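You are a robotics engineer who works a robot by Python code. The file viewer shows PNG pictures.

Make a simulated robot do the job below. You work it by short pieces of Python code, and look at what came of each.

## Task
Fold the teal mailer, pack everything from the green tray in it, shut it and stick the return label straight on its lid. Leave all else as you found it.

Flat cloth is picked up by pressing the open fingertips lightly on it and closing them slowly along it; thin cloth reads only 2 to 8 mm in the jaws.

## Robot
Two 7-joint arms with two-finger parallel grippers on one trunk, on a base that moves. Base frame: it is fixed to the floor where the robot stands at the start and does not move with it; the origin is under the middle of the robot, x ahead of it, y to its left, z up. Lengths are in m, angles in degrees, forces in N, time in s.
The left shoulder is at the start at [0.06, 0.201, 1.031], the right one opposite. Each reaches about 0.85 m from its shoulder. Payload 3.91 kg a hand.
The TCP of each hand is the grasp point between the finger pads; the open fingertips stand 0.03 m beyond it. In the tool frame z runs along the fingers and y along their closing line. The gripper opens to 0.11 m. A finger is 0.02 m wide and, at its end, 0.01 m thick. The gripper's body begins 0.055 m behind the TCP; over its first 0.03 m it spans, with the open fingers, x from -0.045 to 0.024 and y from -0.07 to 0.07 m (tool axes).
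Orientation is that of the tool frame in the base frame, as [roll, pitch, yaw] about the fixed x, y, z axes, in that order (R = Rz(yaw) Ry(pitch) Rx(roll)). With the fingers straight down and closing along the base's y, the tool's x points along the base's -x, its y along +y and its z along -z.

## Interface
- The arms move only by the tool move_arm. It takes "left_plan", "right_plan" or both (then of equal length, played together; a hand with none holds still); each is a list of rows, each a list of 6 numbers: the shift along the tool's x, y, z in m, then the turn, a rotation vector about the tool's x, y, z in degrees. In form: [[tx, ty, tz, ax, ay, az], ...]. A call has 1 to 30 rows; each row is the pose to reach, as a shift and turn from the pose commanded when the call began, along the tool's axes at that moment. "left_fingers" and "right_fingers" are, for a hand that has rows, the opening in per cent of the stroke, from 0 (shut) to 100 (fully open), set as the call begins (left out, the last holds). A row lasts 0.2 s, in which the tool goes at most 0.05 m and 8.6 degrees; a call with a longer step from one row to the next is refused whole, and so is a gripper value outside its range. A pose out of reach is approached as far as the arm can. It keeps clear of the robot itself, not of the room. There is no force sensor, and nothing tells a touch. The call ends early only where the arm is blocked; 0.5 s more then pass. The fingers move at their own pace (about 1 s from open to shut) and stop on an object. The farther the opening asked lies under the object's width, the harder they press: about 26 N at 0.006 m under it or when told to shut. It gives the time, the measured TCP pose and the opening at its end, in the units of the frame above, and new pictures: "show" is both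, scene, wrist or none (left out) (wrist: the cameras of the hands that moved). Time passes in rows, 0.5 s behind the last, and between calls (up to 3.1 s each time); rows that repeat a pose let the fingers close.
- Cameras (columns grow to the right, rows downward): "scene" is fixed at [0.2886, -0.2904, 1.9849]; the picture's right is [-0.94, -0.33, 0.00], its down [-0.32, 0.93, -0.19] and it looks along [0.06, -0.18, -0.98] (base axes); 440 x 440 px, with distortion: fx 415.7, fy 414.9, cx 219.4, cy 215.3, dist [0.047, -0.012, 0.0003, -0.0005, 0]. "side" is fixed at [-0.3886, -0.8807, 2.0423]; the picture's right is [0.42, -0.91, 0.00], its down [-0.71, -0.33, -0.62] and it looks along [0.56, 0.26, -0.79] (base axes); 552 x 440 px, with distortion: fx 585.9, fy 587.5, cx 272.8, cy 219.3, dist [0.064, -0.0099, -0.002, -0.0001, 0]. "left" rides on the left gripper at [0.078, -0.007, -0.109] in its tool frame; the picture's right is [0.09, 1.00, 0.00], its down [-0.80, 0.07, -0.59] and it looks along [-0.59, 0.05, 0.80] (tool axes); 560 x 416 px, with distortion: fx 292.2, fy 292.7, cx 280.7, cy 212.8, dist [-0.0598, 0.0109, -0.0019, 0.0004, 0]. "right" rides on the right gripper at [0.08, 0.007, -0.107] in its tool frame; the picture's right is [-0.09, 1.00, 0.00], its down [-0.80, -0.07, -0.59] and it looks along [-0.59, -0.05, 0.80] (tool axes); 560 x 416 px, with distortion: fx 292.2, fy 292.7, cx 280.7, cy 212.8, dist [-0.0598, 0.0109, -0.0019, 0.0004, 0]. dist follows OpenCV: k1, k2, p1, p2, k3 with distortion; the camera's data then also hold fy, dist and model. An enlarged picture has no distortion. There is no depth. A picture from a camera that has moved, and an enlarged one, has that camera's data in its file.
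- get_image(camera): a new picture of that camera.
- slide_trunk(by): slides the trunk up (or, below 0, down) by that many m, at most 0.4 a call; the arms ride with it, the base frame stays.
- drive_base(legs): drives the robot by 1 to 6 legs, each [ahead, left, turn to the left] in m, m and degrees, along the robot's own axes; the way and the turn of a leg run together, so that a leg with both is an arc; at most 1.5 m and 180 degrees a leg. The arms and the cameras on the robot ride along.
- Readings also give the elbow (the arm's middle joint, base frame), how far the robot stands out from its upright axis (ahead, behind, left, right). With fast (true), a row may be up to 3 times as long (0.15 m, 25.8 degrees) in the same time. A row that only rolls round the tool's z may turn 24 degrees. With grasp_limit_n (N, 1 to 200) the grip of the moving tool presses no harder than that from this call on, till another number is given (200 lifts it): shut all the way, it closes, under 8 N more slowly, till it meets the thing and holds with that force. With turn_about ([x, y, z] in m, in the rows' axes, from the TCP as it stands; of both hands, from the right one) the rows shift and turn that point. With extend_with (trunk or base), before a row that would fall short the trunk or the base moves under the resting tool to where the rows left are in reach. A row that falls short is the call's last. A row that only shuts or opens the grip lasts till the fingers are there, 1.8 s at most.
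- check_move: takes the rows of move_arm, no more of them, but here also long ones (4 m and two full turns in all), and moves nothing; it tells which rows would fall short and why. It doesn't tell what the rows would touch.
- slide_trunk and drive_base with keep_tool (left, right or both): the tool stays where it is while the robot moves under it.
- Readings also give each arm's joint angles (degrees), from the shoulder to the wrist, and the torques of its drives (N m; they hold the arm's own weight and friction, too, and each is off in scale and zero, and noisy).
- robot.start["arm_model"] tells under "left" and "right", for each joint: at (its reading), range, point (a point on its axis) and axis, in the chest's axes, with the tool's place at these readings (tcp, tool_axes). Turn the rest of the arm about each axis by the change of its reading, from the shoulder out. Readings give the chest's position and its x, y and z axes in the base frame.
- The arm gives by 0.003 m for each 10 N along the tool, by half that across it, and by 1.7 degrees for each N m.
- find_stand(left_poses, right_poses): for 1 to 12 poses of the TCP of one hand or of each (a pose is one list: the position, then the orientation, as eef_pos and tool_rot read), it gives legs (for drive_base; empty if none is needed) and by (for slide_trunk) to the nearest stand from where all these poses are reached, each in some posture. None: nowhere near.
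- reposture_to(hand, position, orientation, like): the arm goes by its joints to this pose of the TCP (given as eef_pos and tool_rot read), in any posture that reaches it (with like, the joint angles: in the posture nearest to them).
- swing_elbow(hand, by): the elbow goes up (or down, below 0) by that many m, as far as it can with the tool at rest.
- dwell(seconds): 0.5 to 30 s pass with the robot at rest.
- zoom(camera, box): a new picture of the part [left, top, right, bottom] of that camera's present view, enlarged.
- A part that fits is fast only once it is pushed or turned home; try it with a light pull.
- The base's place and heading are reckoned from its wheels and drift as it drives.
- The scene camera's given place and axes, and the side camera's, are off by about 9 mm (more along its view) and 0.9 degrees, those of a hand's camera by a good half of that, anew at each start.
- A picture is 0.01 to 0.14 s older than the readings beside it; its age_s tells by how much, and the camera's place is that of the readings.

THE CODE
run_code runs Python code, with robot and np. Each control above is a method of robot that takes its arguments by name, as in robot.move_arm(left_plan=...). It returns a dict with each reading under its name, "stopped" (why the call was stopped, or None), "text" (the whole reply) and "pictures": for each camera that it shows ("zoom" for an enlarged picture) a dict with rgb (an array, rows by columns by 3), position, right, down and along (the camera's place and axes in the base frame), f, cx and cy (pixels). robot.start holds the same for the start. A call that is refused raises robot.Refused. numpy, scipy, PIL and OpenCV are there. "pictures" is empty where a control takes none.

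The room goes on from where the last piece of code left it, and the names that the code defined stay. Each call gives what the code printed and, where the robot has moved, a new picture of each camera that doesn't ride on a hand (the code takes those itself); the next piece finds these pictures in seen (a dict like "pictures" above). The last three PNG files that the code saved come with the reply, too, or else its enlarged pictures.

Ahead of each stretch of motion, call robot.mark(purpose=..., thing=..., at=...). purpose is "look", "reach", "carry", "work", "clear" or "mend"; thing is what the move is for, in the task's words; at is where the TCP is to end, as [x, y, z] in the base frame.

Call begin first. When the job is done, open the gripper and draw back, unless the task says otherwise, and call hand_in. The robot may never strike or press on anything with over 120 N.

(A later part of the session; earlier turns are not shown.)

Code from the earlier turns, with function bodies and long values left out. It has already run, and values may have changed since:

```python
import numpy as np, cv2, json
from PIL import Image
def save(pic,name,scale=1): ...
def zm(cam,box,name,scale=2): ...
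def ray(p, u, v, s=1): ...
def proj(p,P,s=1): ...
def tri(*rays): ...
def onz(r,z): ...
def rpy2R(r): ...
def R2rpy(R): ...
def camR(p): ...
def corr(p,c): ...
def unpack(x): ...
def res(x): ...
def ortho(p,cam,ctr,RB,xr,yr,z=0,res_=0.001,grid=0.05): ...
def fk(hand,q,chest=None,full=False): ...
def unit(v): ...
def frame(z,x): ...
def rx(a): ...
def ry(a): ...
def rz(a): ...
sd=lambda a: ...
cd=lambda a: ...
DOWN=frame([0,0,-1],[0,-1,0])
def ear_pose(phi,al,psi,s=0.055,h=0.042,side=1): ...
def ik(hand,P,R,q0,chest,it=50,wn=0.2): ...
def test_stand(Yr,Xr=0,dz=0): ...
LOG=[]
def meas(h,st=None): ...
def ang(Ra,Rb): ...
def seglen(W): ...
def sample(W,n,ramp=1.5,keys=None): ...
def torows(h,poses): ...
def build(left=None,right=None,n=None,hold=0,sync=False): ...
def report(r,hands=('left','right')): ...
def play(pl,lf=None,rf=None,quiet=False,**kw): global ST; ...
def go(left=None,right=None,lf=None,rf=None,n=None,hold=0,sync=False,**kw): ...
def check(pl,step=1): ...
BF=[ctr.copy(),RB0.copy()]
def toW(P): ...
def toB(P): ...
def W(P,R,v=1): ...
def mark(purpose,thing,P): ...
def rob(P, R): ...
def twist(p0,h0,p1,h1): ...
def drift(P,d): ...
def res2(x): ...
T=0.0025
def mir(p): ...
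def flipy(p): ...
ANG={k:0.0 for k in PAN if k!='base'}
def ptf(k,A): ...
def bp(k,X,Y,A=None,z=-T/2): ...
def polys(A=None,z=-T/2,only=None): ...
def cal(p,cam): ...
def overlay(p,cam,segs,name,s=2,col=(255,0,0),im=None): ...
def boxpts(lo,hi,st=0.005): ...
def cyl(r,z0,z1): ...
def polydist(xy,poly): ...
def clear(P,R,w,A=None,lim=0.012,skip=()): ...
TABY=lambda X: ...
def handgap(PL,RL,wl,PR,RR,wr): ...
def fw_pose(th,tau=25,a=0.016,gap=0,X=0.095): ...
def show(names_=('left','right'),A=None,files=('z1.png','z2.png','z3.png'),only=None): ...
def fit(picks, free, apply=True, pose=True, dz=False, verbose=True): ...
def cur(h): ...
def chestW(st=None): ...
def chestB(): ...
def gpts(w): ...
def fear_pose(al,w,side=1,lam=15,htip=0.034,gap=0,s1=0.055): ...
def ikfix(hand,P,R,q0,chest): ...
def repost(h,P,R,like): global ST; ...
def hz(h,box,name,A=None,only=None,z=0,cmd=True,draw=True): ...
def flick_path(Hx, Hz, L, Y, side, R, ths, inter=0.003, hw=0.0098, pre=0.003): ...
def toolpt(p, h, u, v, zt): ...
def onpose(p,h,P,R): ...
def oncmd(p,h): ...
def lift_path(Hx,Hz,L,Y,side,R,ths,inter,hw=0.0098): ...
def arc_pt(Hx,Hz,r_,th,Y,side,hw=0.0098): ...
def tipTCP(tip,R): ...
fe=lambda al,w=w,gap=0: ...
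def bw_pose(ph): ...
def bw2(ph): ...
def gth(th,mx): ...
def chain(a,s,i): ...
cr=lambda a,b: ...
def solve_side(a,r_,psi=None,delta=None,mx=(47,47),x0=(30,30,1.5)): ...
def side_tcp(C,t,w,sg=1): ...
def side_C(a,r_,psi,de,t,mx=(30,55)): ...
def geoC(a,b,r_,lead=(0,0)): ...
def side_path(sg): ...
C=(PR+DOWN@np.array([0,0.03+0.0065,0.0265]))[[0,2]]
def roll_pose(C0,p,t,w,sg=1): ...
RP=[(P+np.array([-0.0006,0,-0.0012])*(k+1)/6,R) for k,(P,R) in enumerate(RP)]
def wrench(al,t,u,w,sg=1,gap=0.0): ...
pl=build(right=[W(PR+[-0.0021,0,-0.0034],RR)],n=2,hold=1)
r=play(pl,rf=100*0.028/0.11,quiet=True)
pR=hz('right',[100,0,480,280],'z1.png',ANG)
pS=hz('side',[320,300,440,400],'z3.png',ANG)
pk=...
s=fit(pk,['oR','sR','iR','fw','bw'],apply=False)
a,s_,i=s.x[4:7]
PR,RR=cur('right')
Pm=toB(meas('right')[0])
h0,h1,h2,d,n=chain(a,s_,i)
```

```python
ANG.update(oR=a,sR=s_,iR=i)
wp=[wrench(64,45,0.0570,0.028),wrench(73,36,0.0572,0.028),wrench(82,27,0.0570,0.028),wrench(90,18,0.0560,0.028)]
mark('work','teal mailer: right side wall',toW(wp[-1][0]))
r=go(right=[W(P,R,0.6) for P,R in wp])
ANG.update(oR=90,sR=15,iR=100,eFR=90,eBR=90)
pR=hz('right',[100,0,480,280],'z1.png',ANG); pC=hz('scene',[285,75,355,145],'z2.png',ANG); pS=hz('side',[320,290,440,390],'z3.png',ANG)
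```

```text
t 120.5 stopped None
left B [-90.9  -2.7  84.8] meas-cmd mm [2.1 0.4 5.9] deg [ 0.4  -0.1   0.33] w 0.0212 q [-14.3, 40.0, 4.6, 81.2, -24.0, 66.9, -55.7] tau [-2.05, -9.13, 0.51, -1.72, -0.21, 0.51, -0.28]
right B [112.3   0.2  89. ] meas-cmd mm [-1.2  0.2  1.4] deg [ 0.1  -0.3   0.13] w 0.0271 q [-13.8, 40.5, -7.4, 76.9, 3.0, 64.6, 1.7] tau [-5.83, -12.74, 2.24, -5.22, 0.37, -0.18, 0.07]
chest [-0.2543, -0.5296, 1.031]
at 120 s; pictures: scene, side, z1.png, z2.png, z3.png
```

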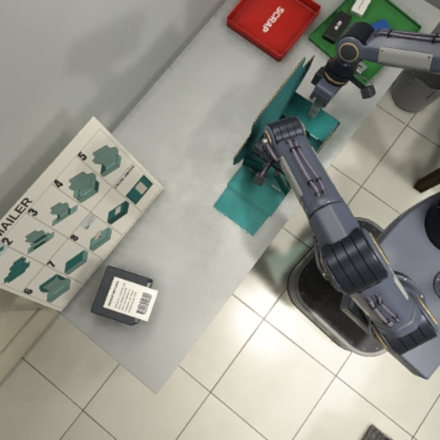

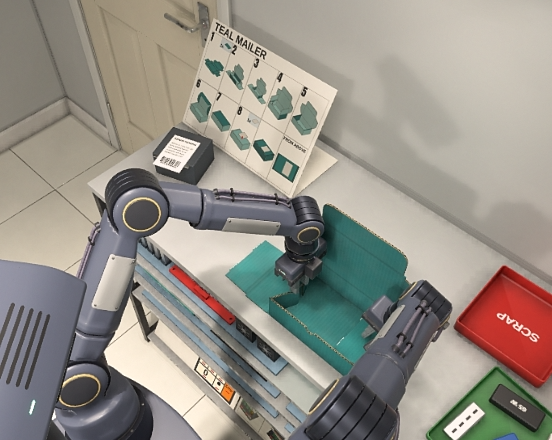

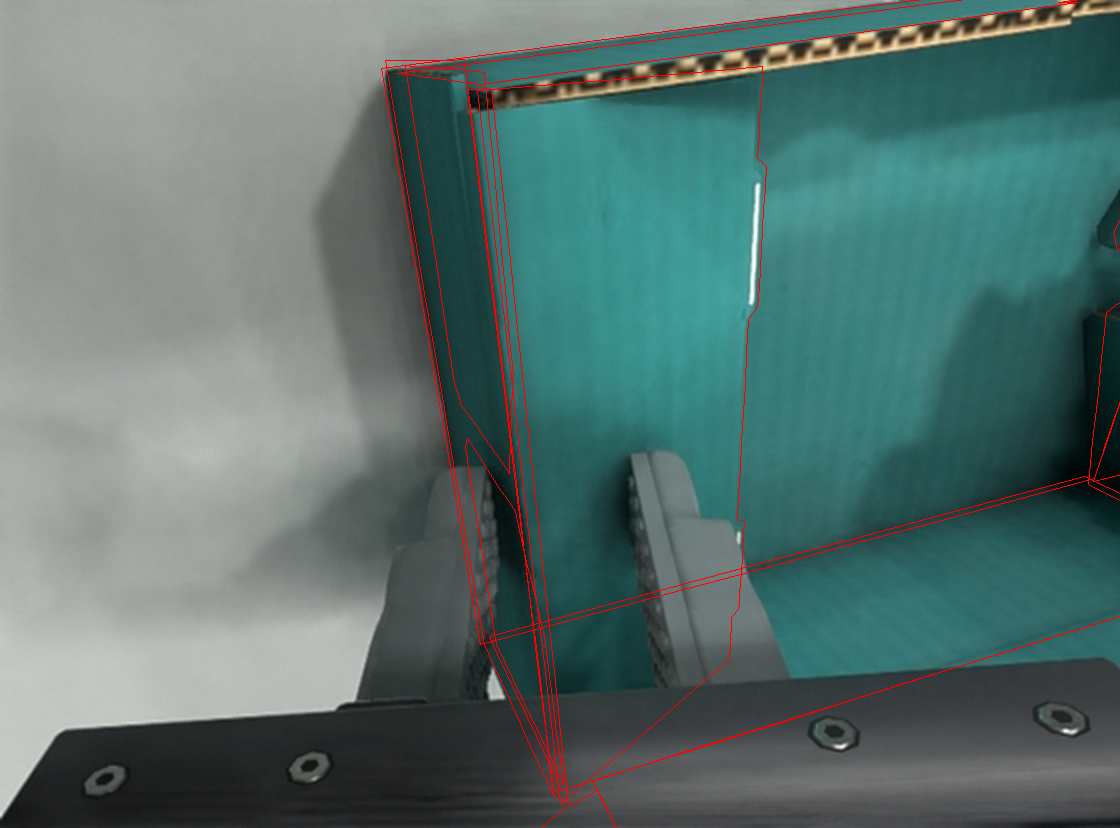

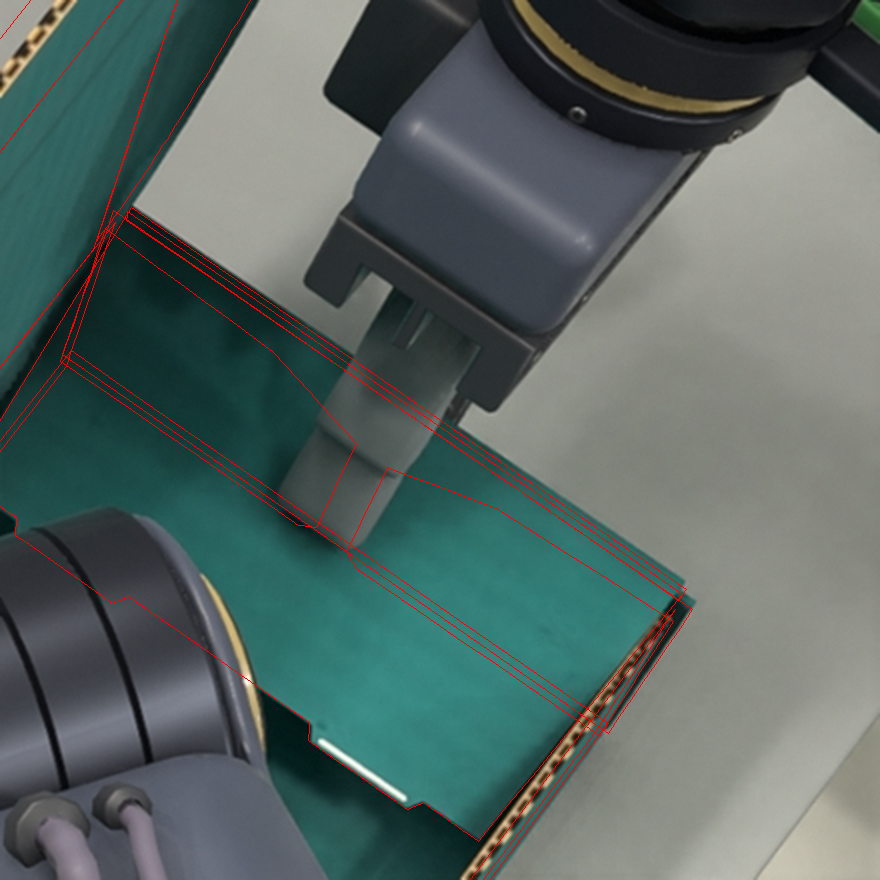

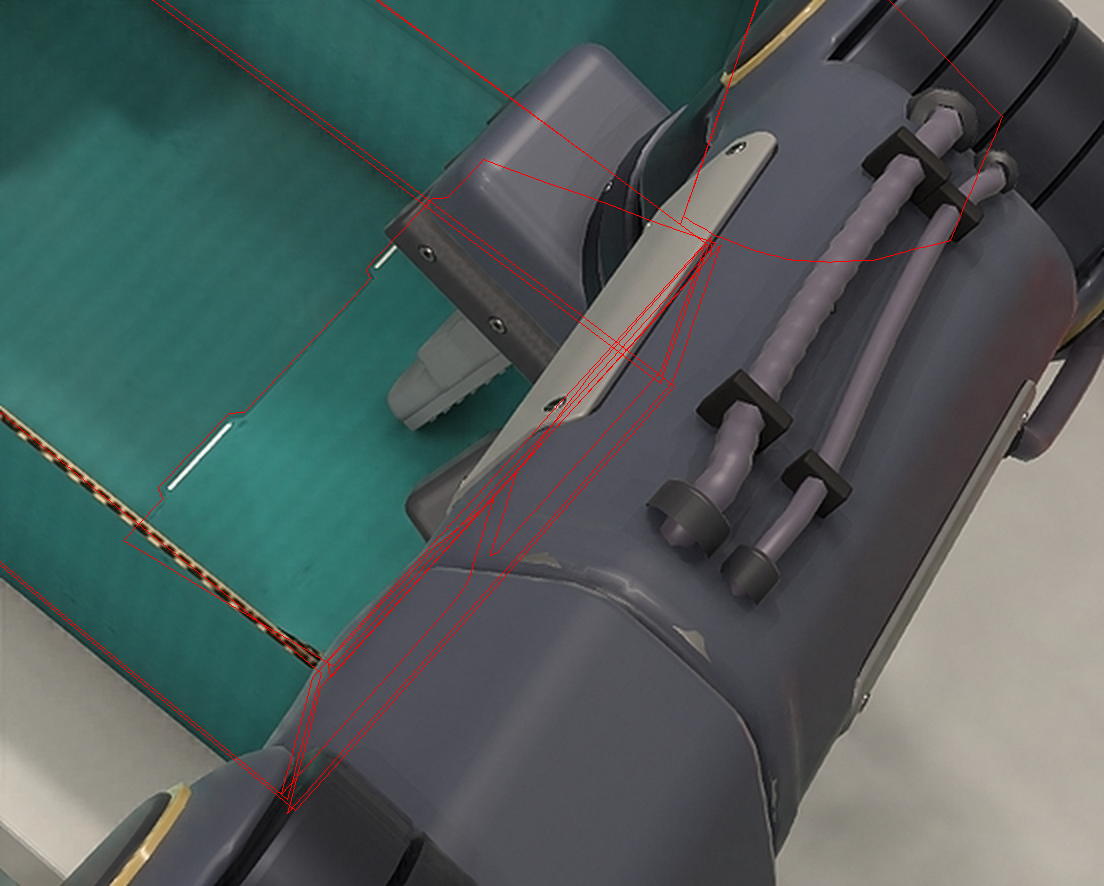

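```python
wp=[wrench(90,9,0.048,0.028,gap=0.0003),wrench(90,0,0.038,0.028,gap=0.0008),wrench(90,0,0.013,0.028,gap=0.0008)]
mark('work','teal mailer: right inner wall',toW(wp[-1][0]))
PL,RL=cur('left')
r=go(right=[W(wp[0][0],wp[0][1],0.5),W(wp[1][0],wp[1][1],0.5),W(wp[2][0],wp[2][1],0.17)],left=[W(PL+[0,-0.0003,0],RL)],lf=100*0.026/0.11)
ANG.update(oR=90,sR=85,iR=76)
pR=hz('right',[100,0,480,280],'z1.png',ANG); pC=hz('scene',[285,75,355,145],'z2.png',ANG); pS=hz('side',[320,290,440,390],'z3.png',ANG)
```

```text
t 122.9 stopped None
left B [-91.6  -2.8  84.8] meas-cmd mm [1.4 0.6 5.9] deg [ 0.4  -0.1   0.13] w 0.024 q [-14.5, 40.0, 4.5, 81.2, -24.1, 66.8, -55.5] tau [-2.38, -9.29, 0.11, -0.97, -0.22, 0.6, -0.2]
right B [100.8   0.9  44.6] meas-cmd mm [-3.5  0.9  2.9] deg [0.1  0.3  0.33] w 0.0283 q [-24.6, 47.1, -14.8, 78.1, -9.5, 60.6, 13.4] tau [-2.74, -13.39, -0.23, -3.74, -0.67, 0.18, 0.02]
chest [-0.254, -0.5297, 1.0308]
at 123 s; pictures: scene, side, z1.png, z2.png, z3.png
```

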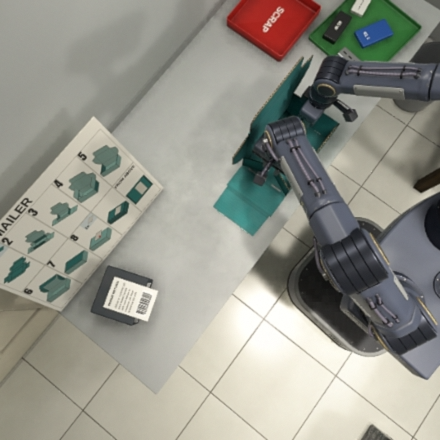

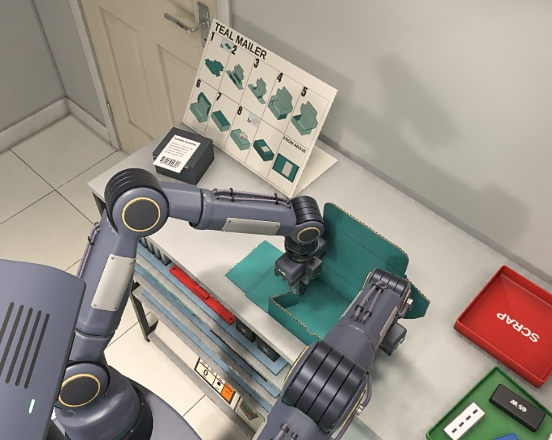

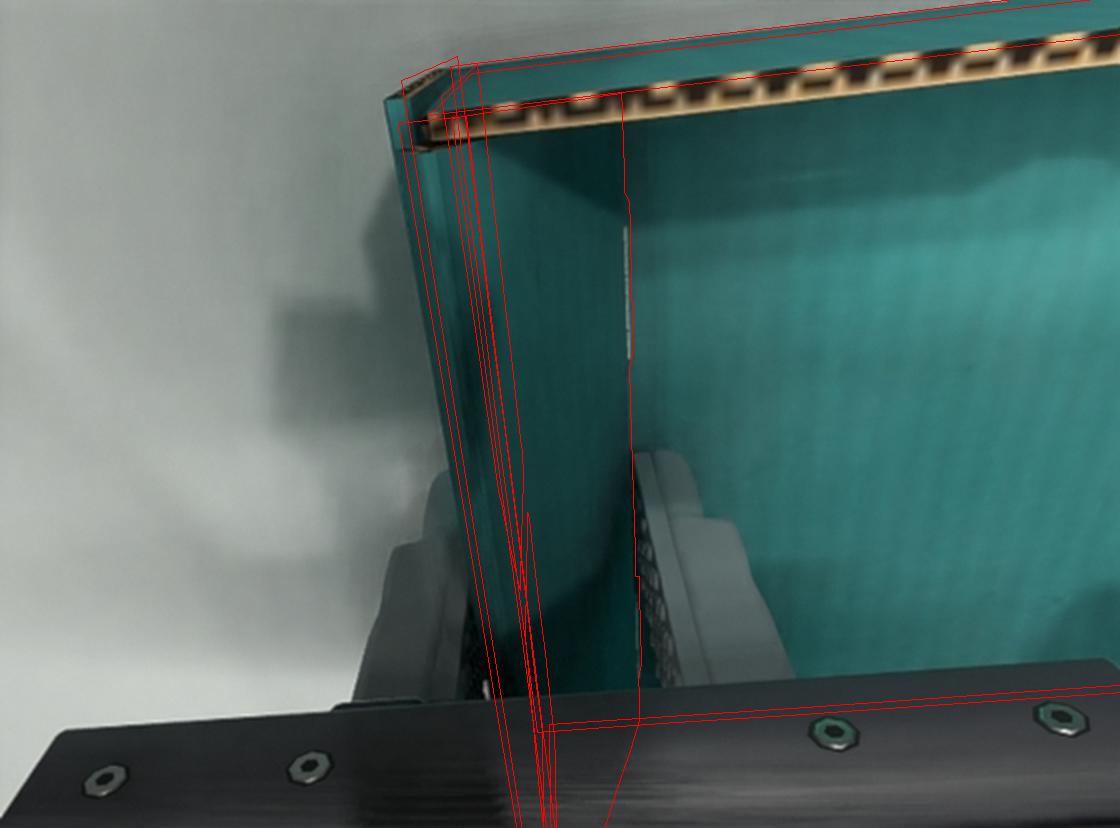

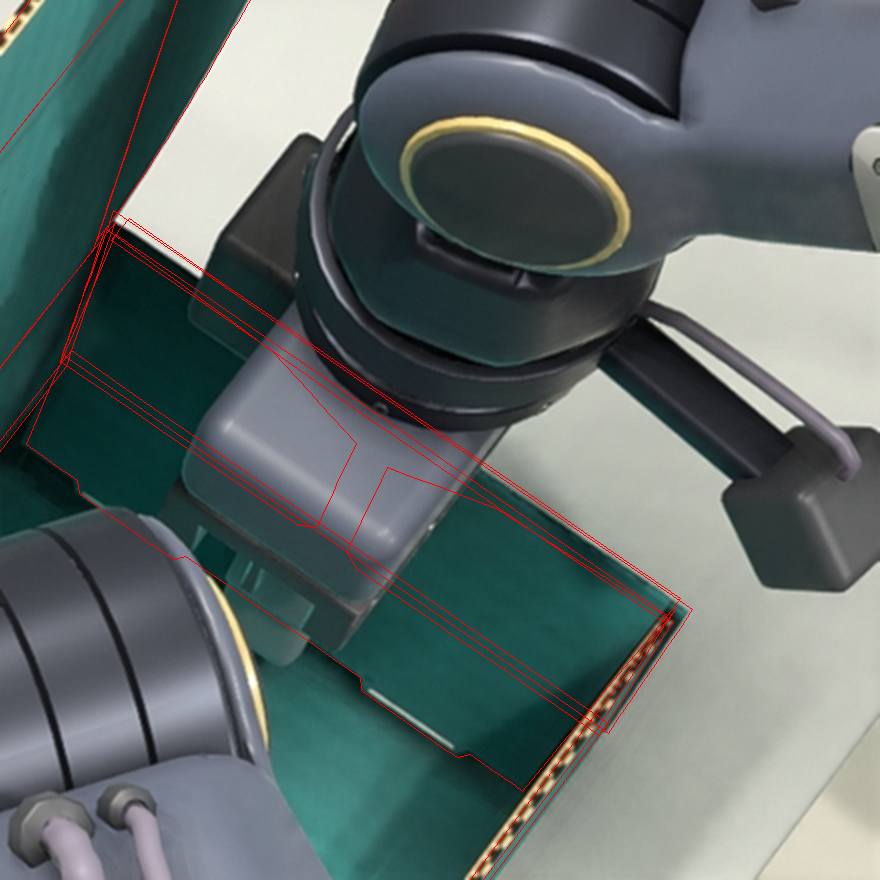

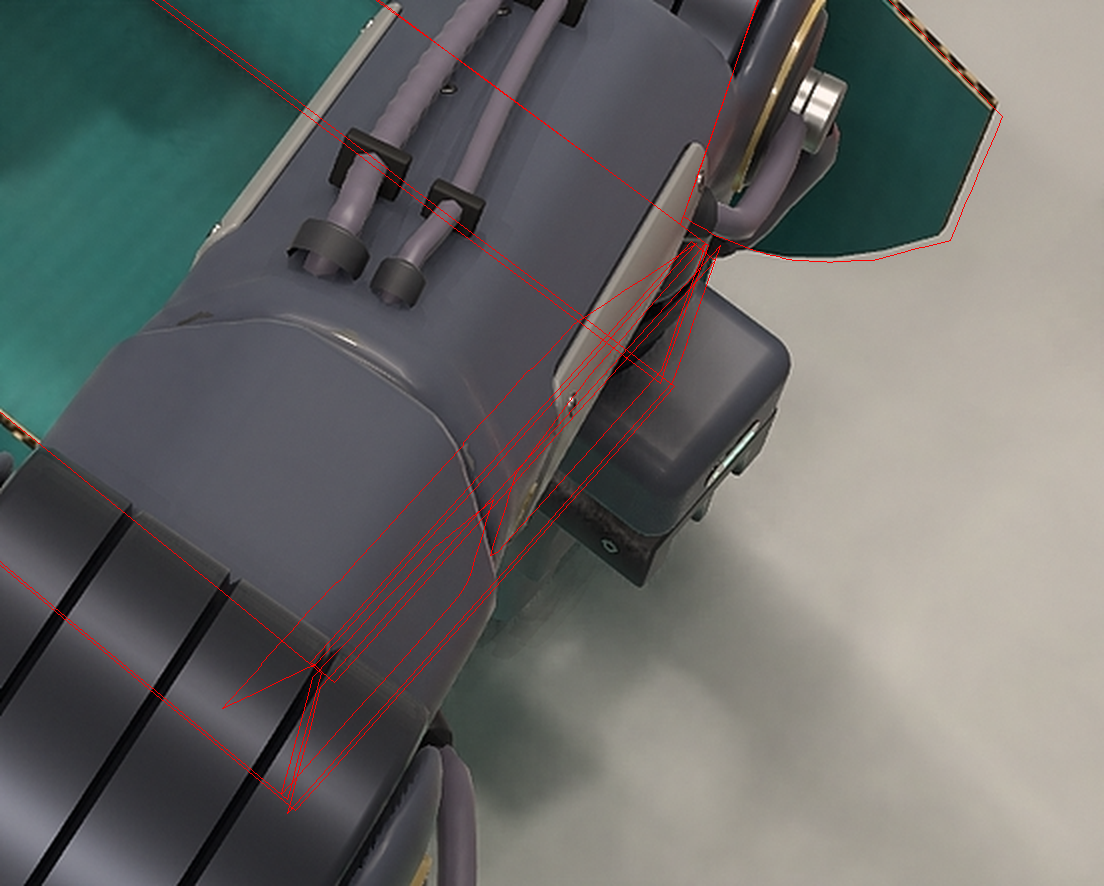

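```python
r=play(build(right=[W([0.1075,0,0.0432],DOWN)],n=2),rf=100*0.019/0.11)
r=play(build(right=[W([0.1117,0,0.0432],DOWN)],n=2,hold=1),rf=0)
print(r['text'])
ANG.update(oR=90,sR=90,iR=90)
pR=hz('right',[100,0,480,280],'z1.png',draw=False); pC=hz('scene',[285,75,355,145],'z2.png',draw=False); pL=hz('left',[0,0,560,416],'z3.png',draw=False)
```

```text
t 124.2 stopped None
left B [-91.4  -2.8  85. ] meas-cmd mm [1.6 0.6 6.1] deg [ 0.4  -0.1   0.13] w 0.0242 q [-14.5, 39.9, 4.5, 81.3, -24.1, 66.9, -55.4] tau [-1.92, -9.09, 0.27, -1.28, -0.22, 0.56, -0.25]
right B [105.   -0.6  43. ] meas-cmd mm [-2.5 -0.6 -0.2] deg [-0.1   0.2   0.13] w 0.0209 q [-24.3, 47.1, -14.9, 78.1, -9.5, 61.0, 13.2] tau [-3.96, -16.49, 0.21, -5.33, -0.45, 0.33, -0.01]
chest [-0.2537, -0.53, 1.0307]
t 125.2 stopped None
left B [-91.2  -3.   85. ] meas-cmd mm [1.8 0.4 6.1] deg [0.4  0.   0.13] w 0.0242 q [-14.5, 39.9, 4.5, 81.3, -24.1, 66.9, -55.4] tau [-1.95, -8.68, 0.32, -1.47, -0.26, 0.58, -0.24]
right B [110.7  -0.4  43.8] meas-cmd mm [-1.  -0.4  0.6] deg [-0.2  -0.1   0.03] w 0.0087 q [-24.0, 46.9, -15.1, 78.1, -9.8, 61.1, 12.9] tau [-5.08, -16.04, -0.12, -5.83, -0.34, -0.12, 0.27]
chest [-0.2538, -0.5301, 1.0307]
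time_s: 125.2
left_eef_pos: [0.2656, -0.6433, 0.966]
left_tool_rot: [179.6, 0.0, 72.3]
left_grip_width: 0.0242
left_joint angles: [-14.5, 39.9, 4.5, 81.3, -24.1, 66.9, -55.4]
left_joint torques: [-1.95, -8.68, 0.32, -1.47, -0.26, 0.58, -0.24]
left_elbow: [0.0862, -0.4138, 1.2927]
right_eef_pos: [0.2063, -0.8363, 0.9248]
right_tool_rot: [-179.9, -0.2, 162.2]
right_grip_width: 0.0087
right_joint angles: [-24.0, 46.9, -15.1, 78.1, -9.8, 61.1, 12.9]
right_joint torques: [-5.08, -16.04, -0.12, -5.83, -0.34, -0.12, 0.27]
right_elbow: [-0.0627, -0.8091, 1.2833]
right joints allow a turn about the tool's z of: [200.0, -210.0]
trunk travel left (down, up): [-0.475, 0.115]
robot x, y, heading: [-0.2571, -0.525, -23.1]
stands out: [0.597, 0.287, 0.309, 0.294]
chest position: [-0.2538, -0.5301, 1.0307]
chest axes: [[0.9207, -0.3904, -0.0019], [0.3904, 0.9207, 0.0001], [0.0017, -0.0008, 1.0]]
at 126 s; pictures: scene, side, z1.png, z2.png, z3.png
```

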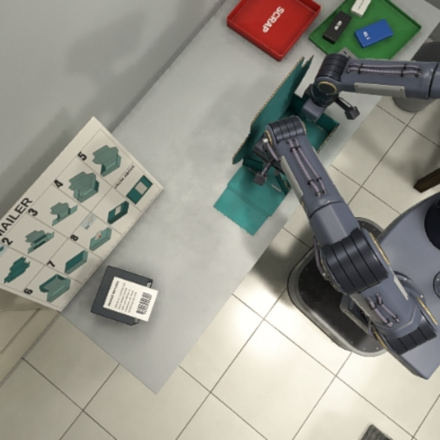

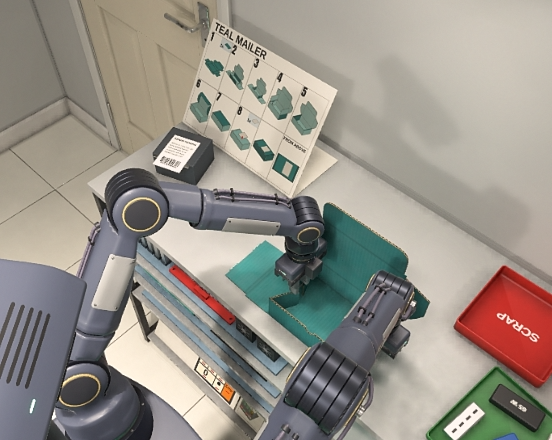

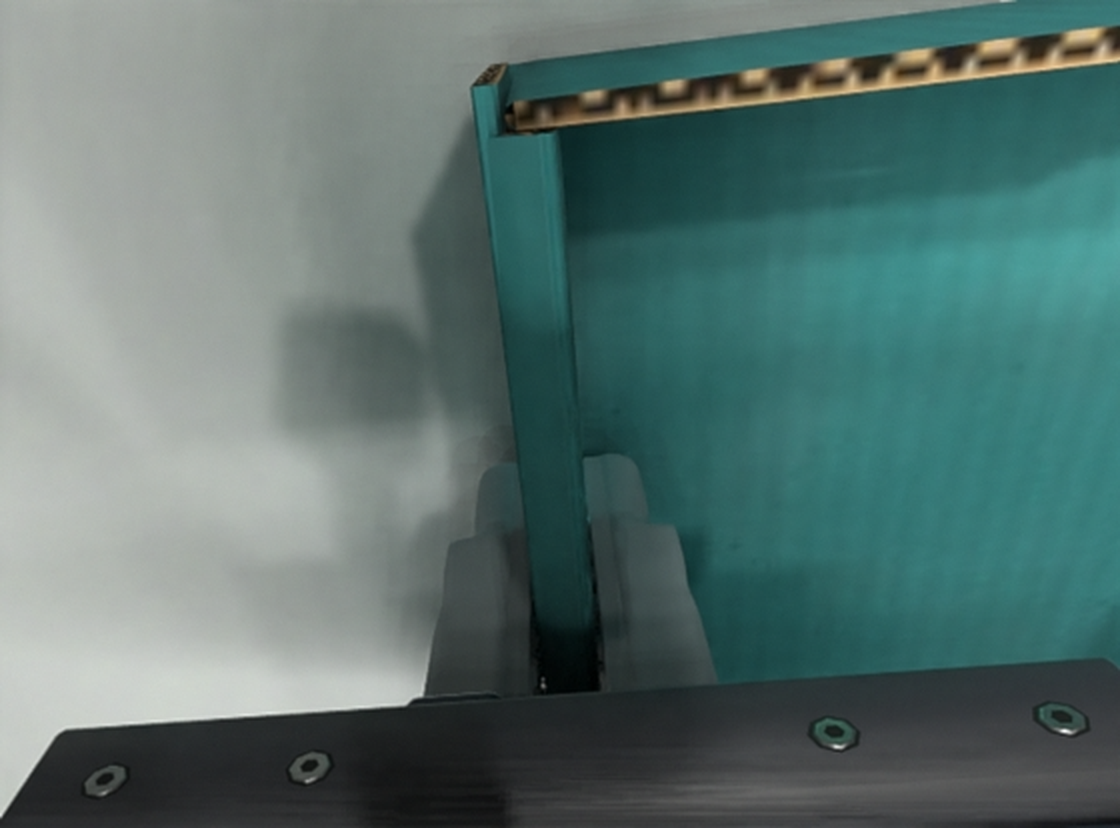

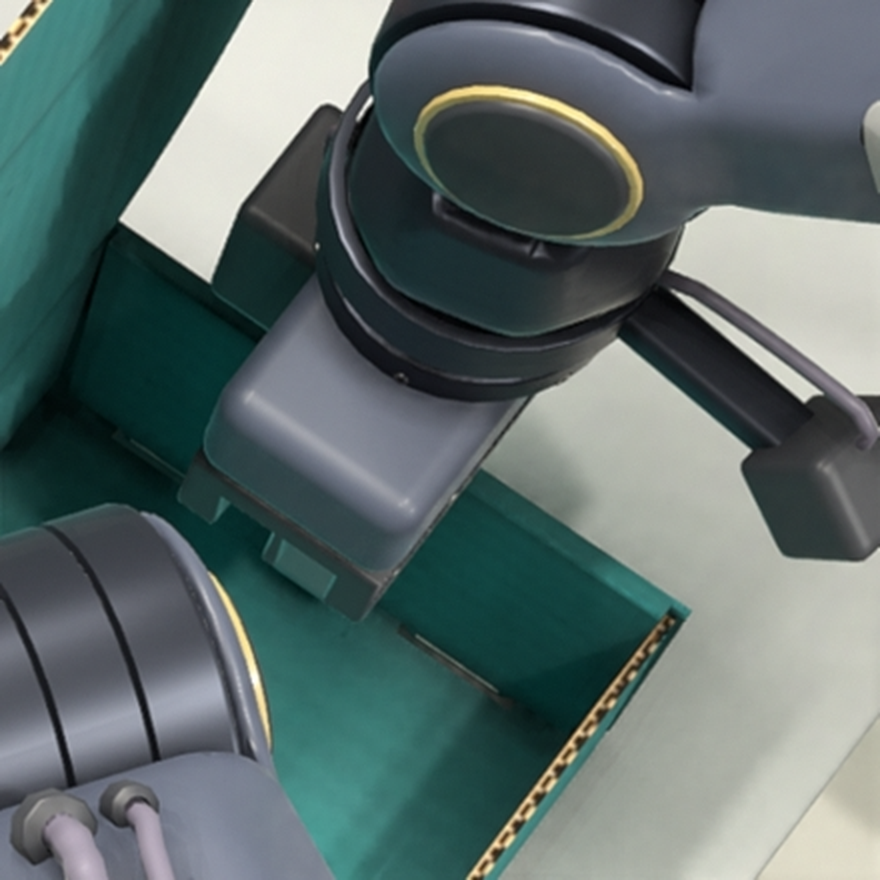

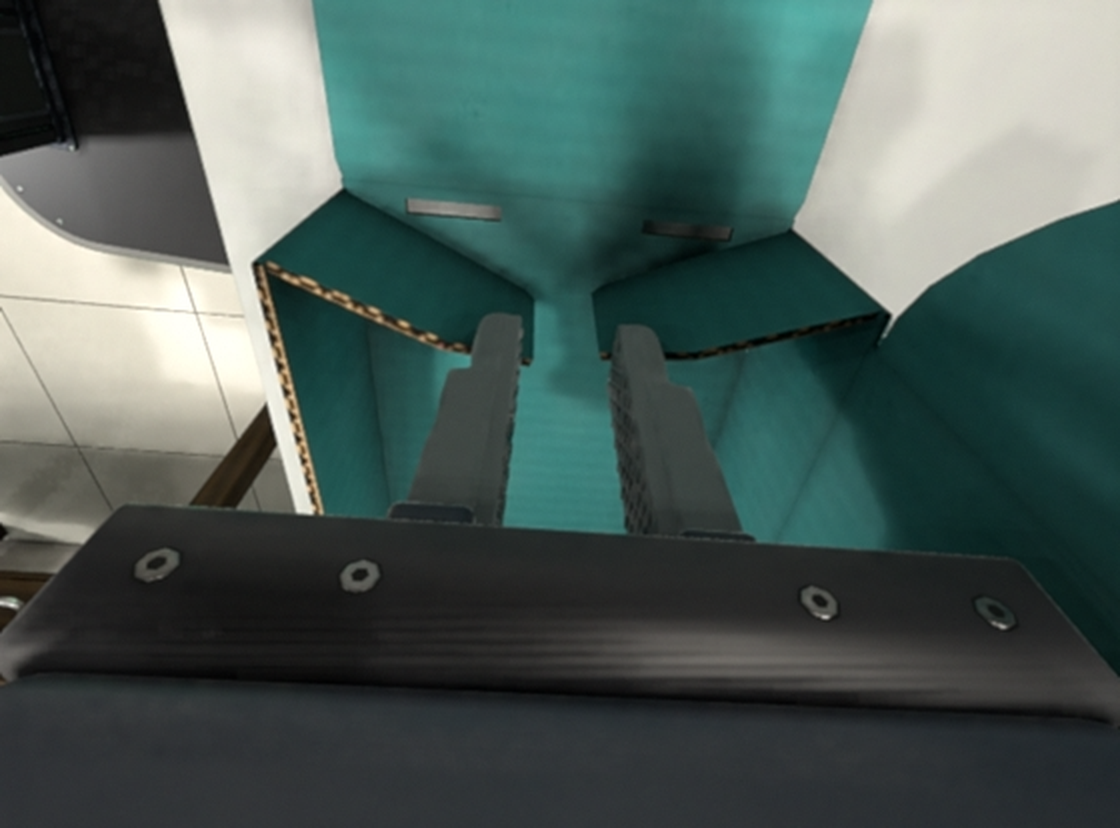

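```python
for t_,c_,r_ in LOG[-4:]:
    print(t_,[l for l in r_['text'].split('\n') if not any(k in l for k in ('left_','right_','chest','trunk','robot x','stands','time_s','right joints'))], [k for k in r_ if k not in LOG[0][2]])
def hzb(cam,box,name,gain=1.0,gamma=1.0):
    p=robot.zoom(camera=cam,box=list(box))['pictures']['zoom']; im=np.clip((p['rgb']/255.)**gamma*gain,0,1)
    Image.fromarray((im*255).astype(np.uint8)).resize((p['rgb'].shape[1]*2,p['rgb'].shape[0]*2),Image.LANCZOS).save(name); return p
p1=hzb('scene',[310,117,334,141],'z1.png',1.3,0.6); p2=hzb('scene',[286,96,310,120],'z2.png',1.4,0.55); p3=hzb('right',[230,0,350,90],'z3.png',1.1,0.7)
```

```text
120.5 [] []
122.9 ["left joints allow a turn about the tool's z of: [130.0, -280.0]"] []
124.2 [] []
125.2 [] []
at 126 s; pictures: z1.png, z2.png, z3.png
```

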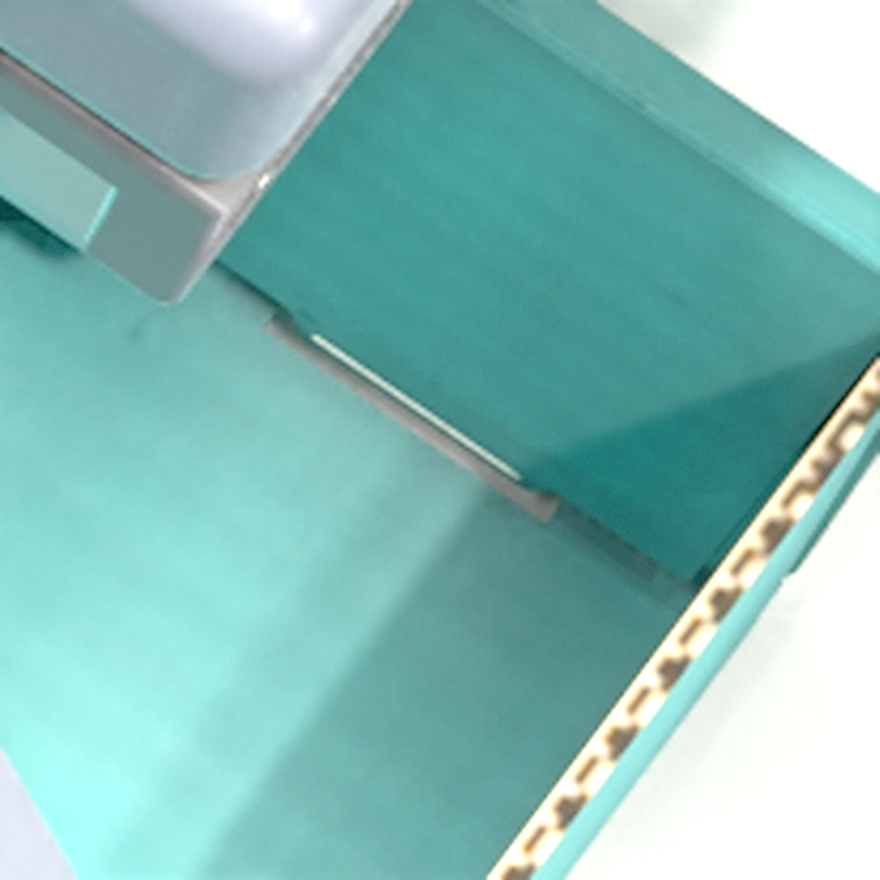

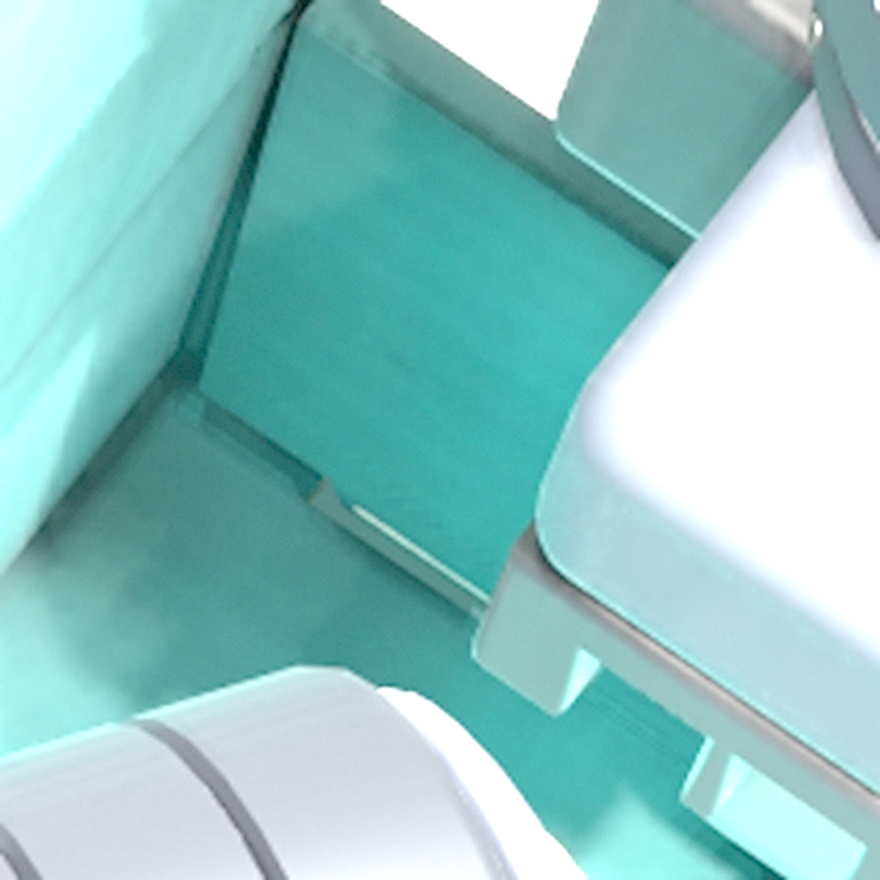

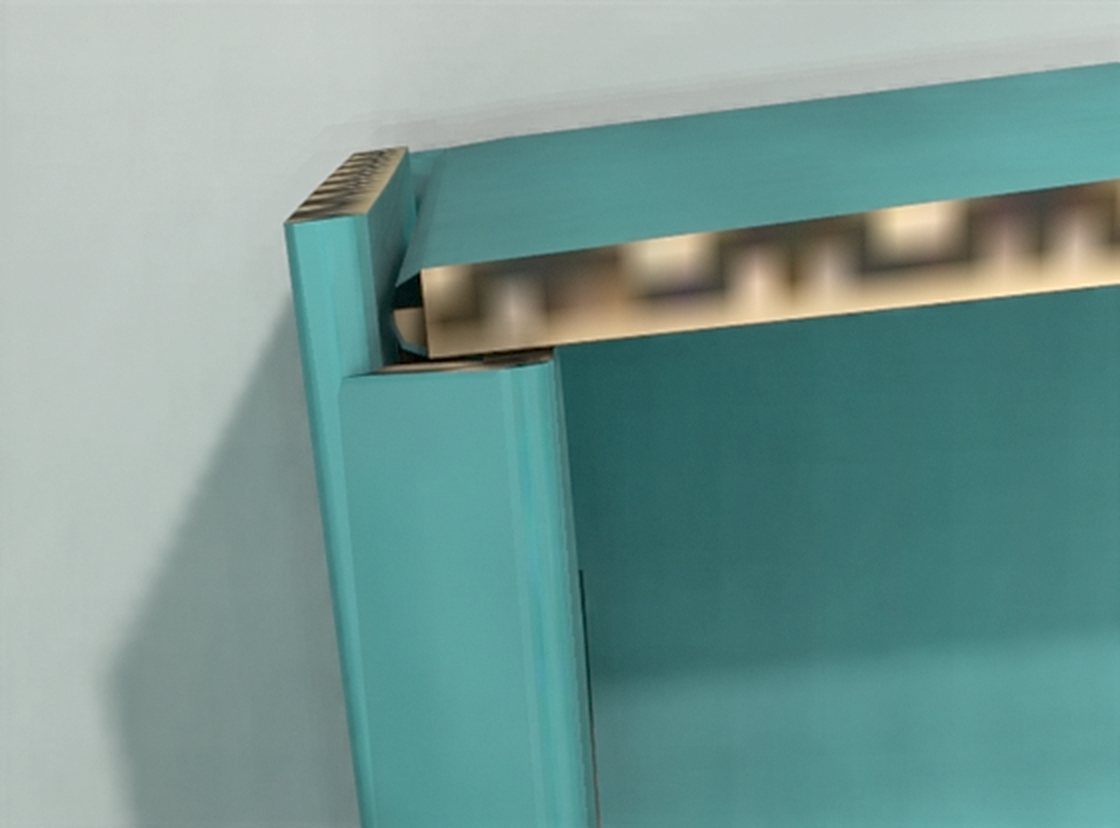

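```python
mark('work','teal mailer: right tabs',toW([0.1115,0,0.0332]))
r=play(build(right=[W([0.1113,0,0.0332],DOWN)],n=5,hold=1),rf=0,grasp_limit_n=14)
print([l for l in r['text'].split('\n') if not any(k in l for k in ('left_','right_','chest','trunk','robot x','stands','time_s'))])
p1=hzb('scene',[310,117,334,141],'z1.png',1.3,0.6); p2=hzb('scene',[286,96,310,120],'z2.png',1.4,0.55); p3=hzb('right',[230,0,350,90],'z3.png',1.1,0.7)
```

```text
t 126.9 stopped None
left B [-91.   -3.1  84.9] meas-cmd mm [2.  0.3 6. ] deg [ 0.6  -0.2   0.23] w 0.0241 q [-14.5, 40.1, 4.5, 81.2, -24.2, 66.7, -55.4] tau [-1.88, -8.46, 0.38, -1.38, -0.13, 0.92, -0.28]
right B [110.5  -0.   42. ] meas-cmd mm [-0.8 -0.   8.8] deg [ 0.1  -0.1   0.33] w 0.0088 q [-23.9, 47.1, -15.1, 78.3, -10.0, 60.4, 12.8] tau [-2.57, -7.6, 0.78, -2.11, 0.26, -0.92, 0.06]
chest [-0.2562, -0.53, 1.0318]
["right joints allow a turn about the tool's z of: [200.0, -210.0]"]
at 127 s; pictures: scene, side, z1.png, z2.png, z3.png
```

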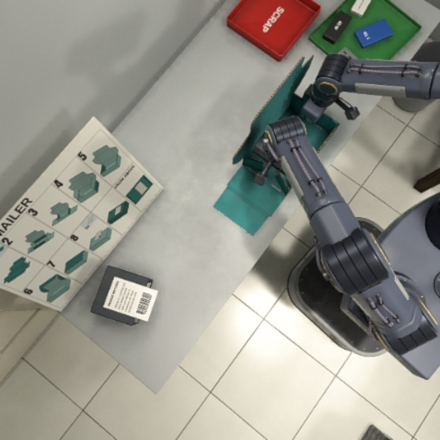

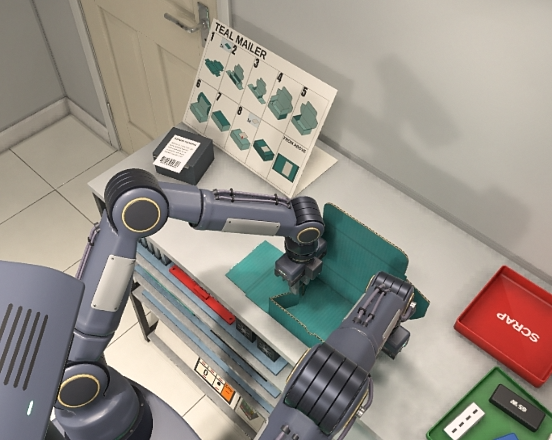

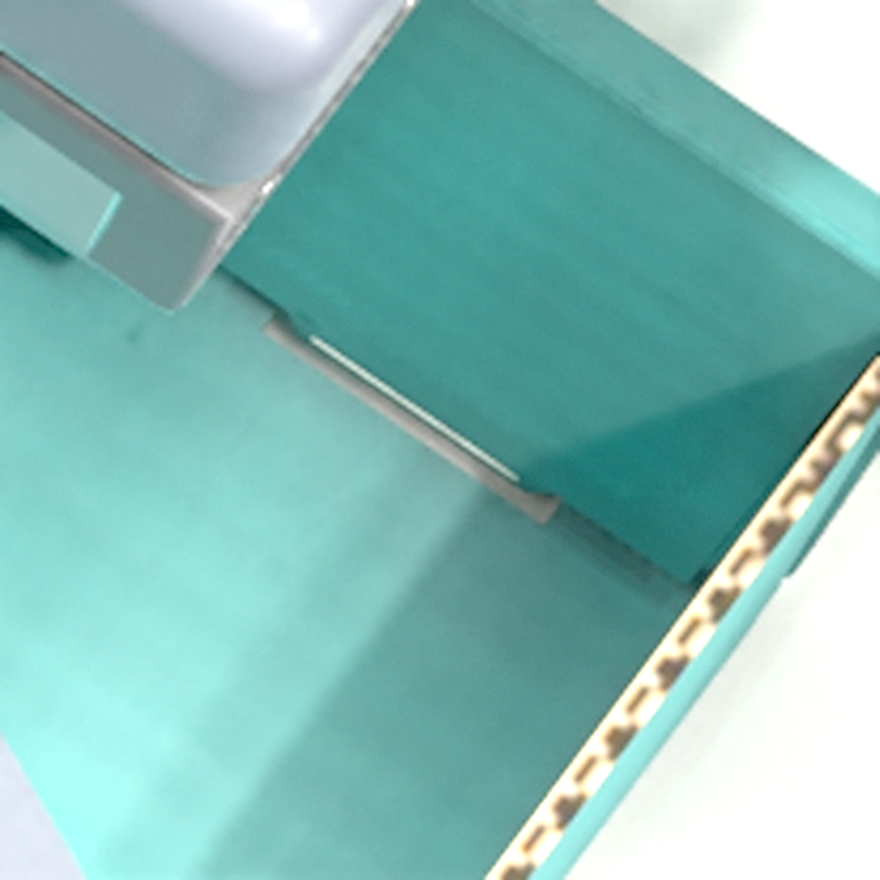

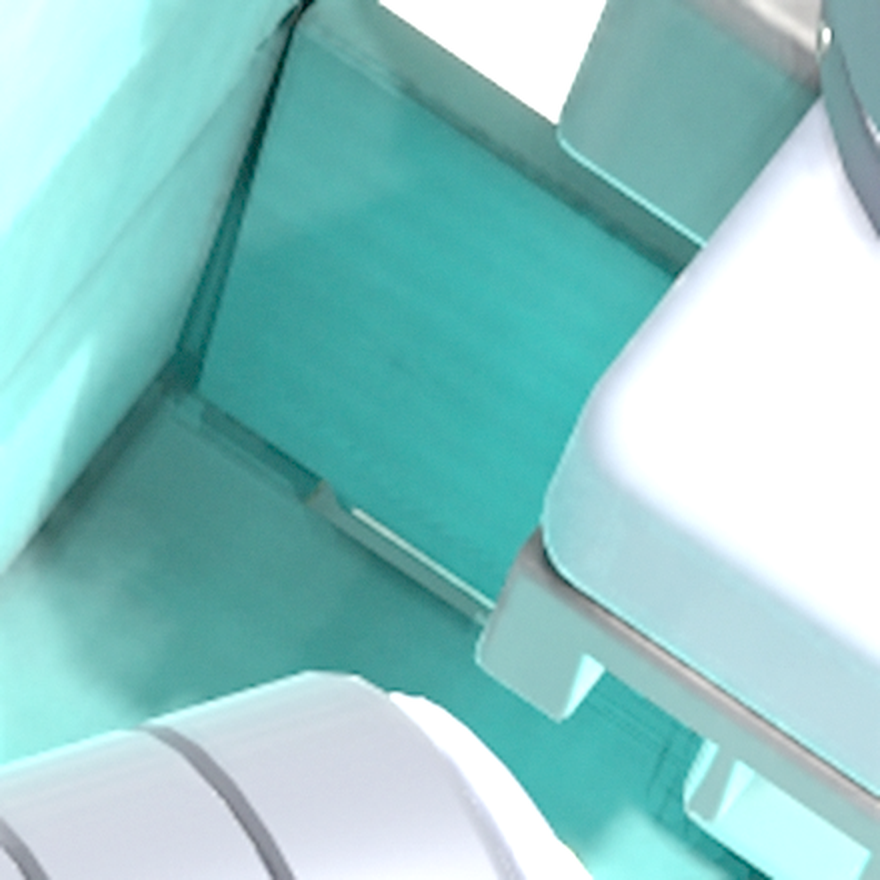

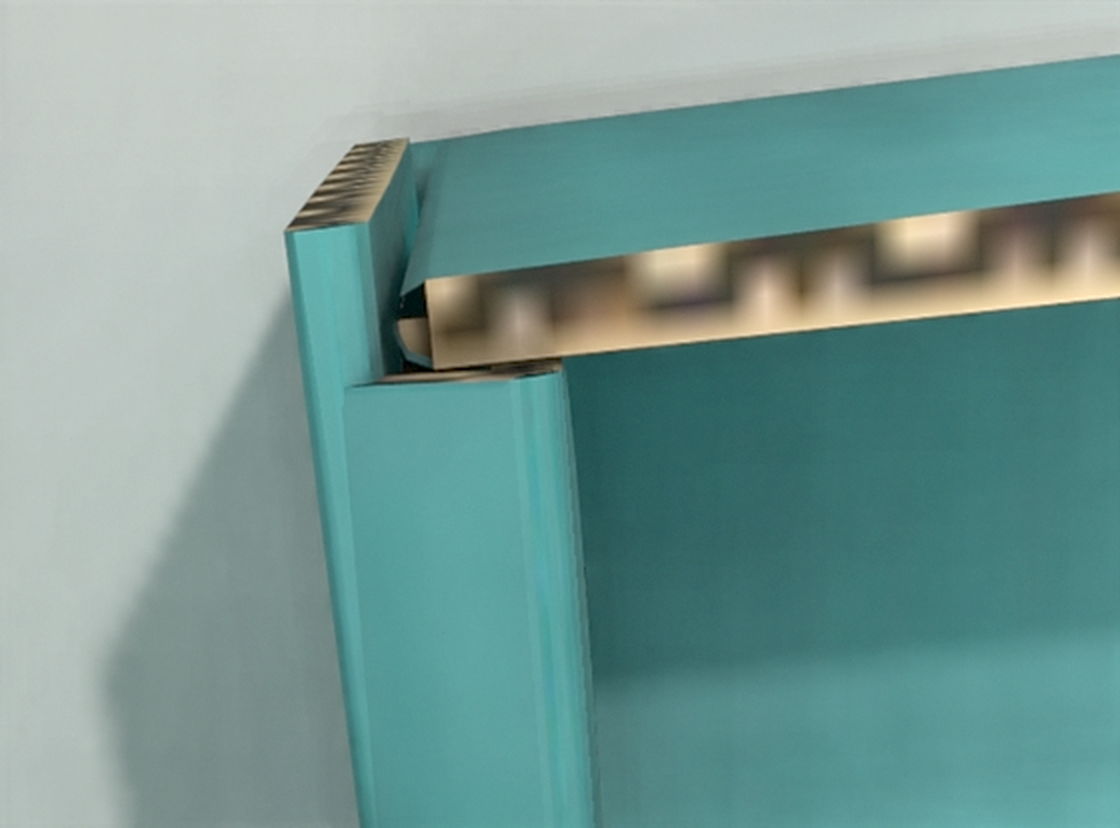

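```python
r=play(build(right=[W([0.1113,0,0.0275],DOWN)],n=4,hold=2),rf=0,grasp_limit_n=10)
print([l for l in r['text'].split('\n') if not any(k in l for k in ('left_','right_','chest','trunk','robot x','stands','time_s'))])
p1=hzb('scene',[310,117,334,141],'z1.png',1.3,0.6); p2=hzb('scene',[286,96,310,120],'z2.png',1.4,0.55); p3=hzb('right',[230,0,350,90],'z3.png',1.1,0.7)
```

```text
t 128.2 stopped None
left B [-91.1  -3.1  84.8] meas-cmd mm [1.9 0.3 5.9] deg [ 0.4  -0.1   0.33] w 0.0242 q [-14.5, 40.1, 4.5, 81.1, -24.1, 66.9, -55.5] tau [-1.96, -9.47, 0.24, -1.3, -0.21, 0.69, -0.24]
right B [110.3   0.7  34.8] meas-cmd mm [-1.   0.7  7.3] deg [ 0.2  -0.1   0.33] w 0.009 q [-23.7, 47.6, -15.1, 78.6, -10.0, 59.5, 12.8] tau [-3.09, -8.73, 1.05, -2.14, 0.25, -0.4, 0.19]
chest [-0.2557, -0.5301, 1.0316]
["right joints allow a turn about the tool's z of: [200.0, -210.0]"]
at 128 s; pictures: scene, side, z1.png, z2.png, z3.png
```

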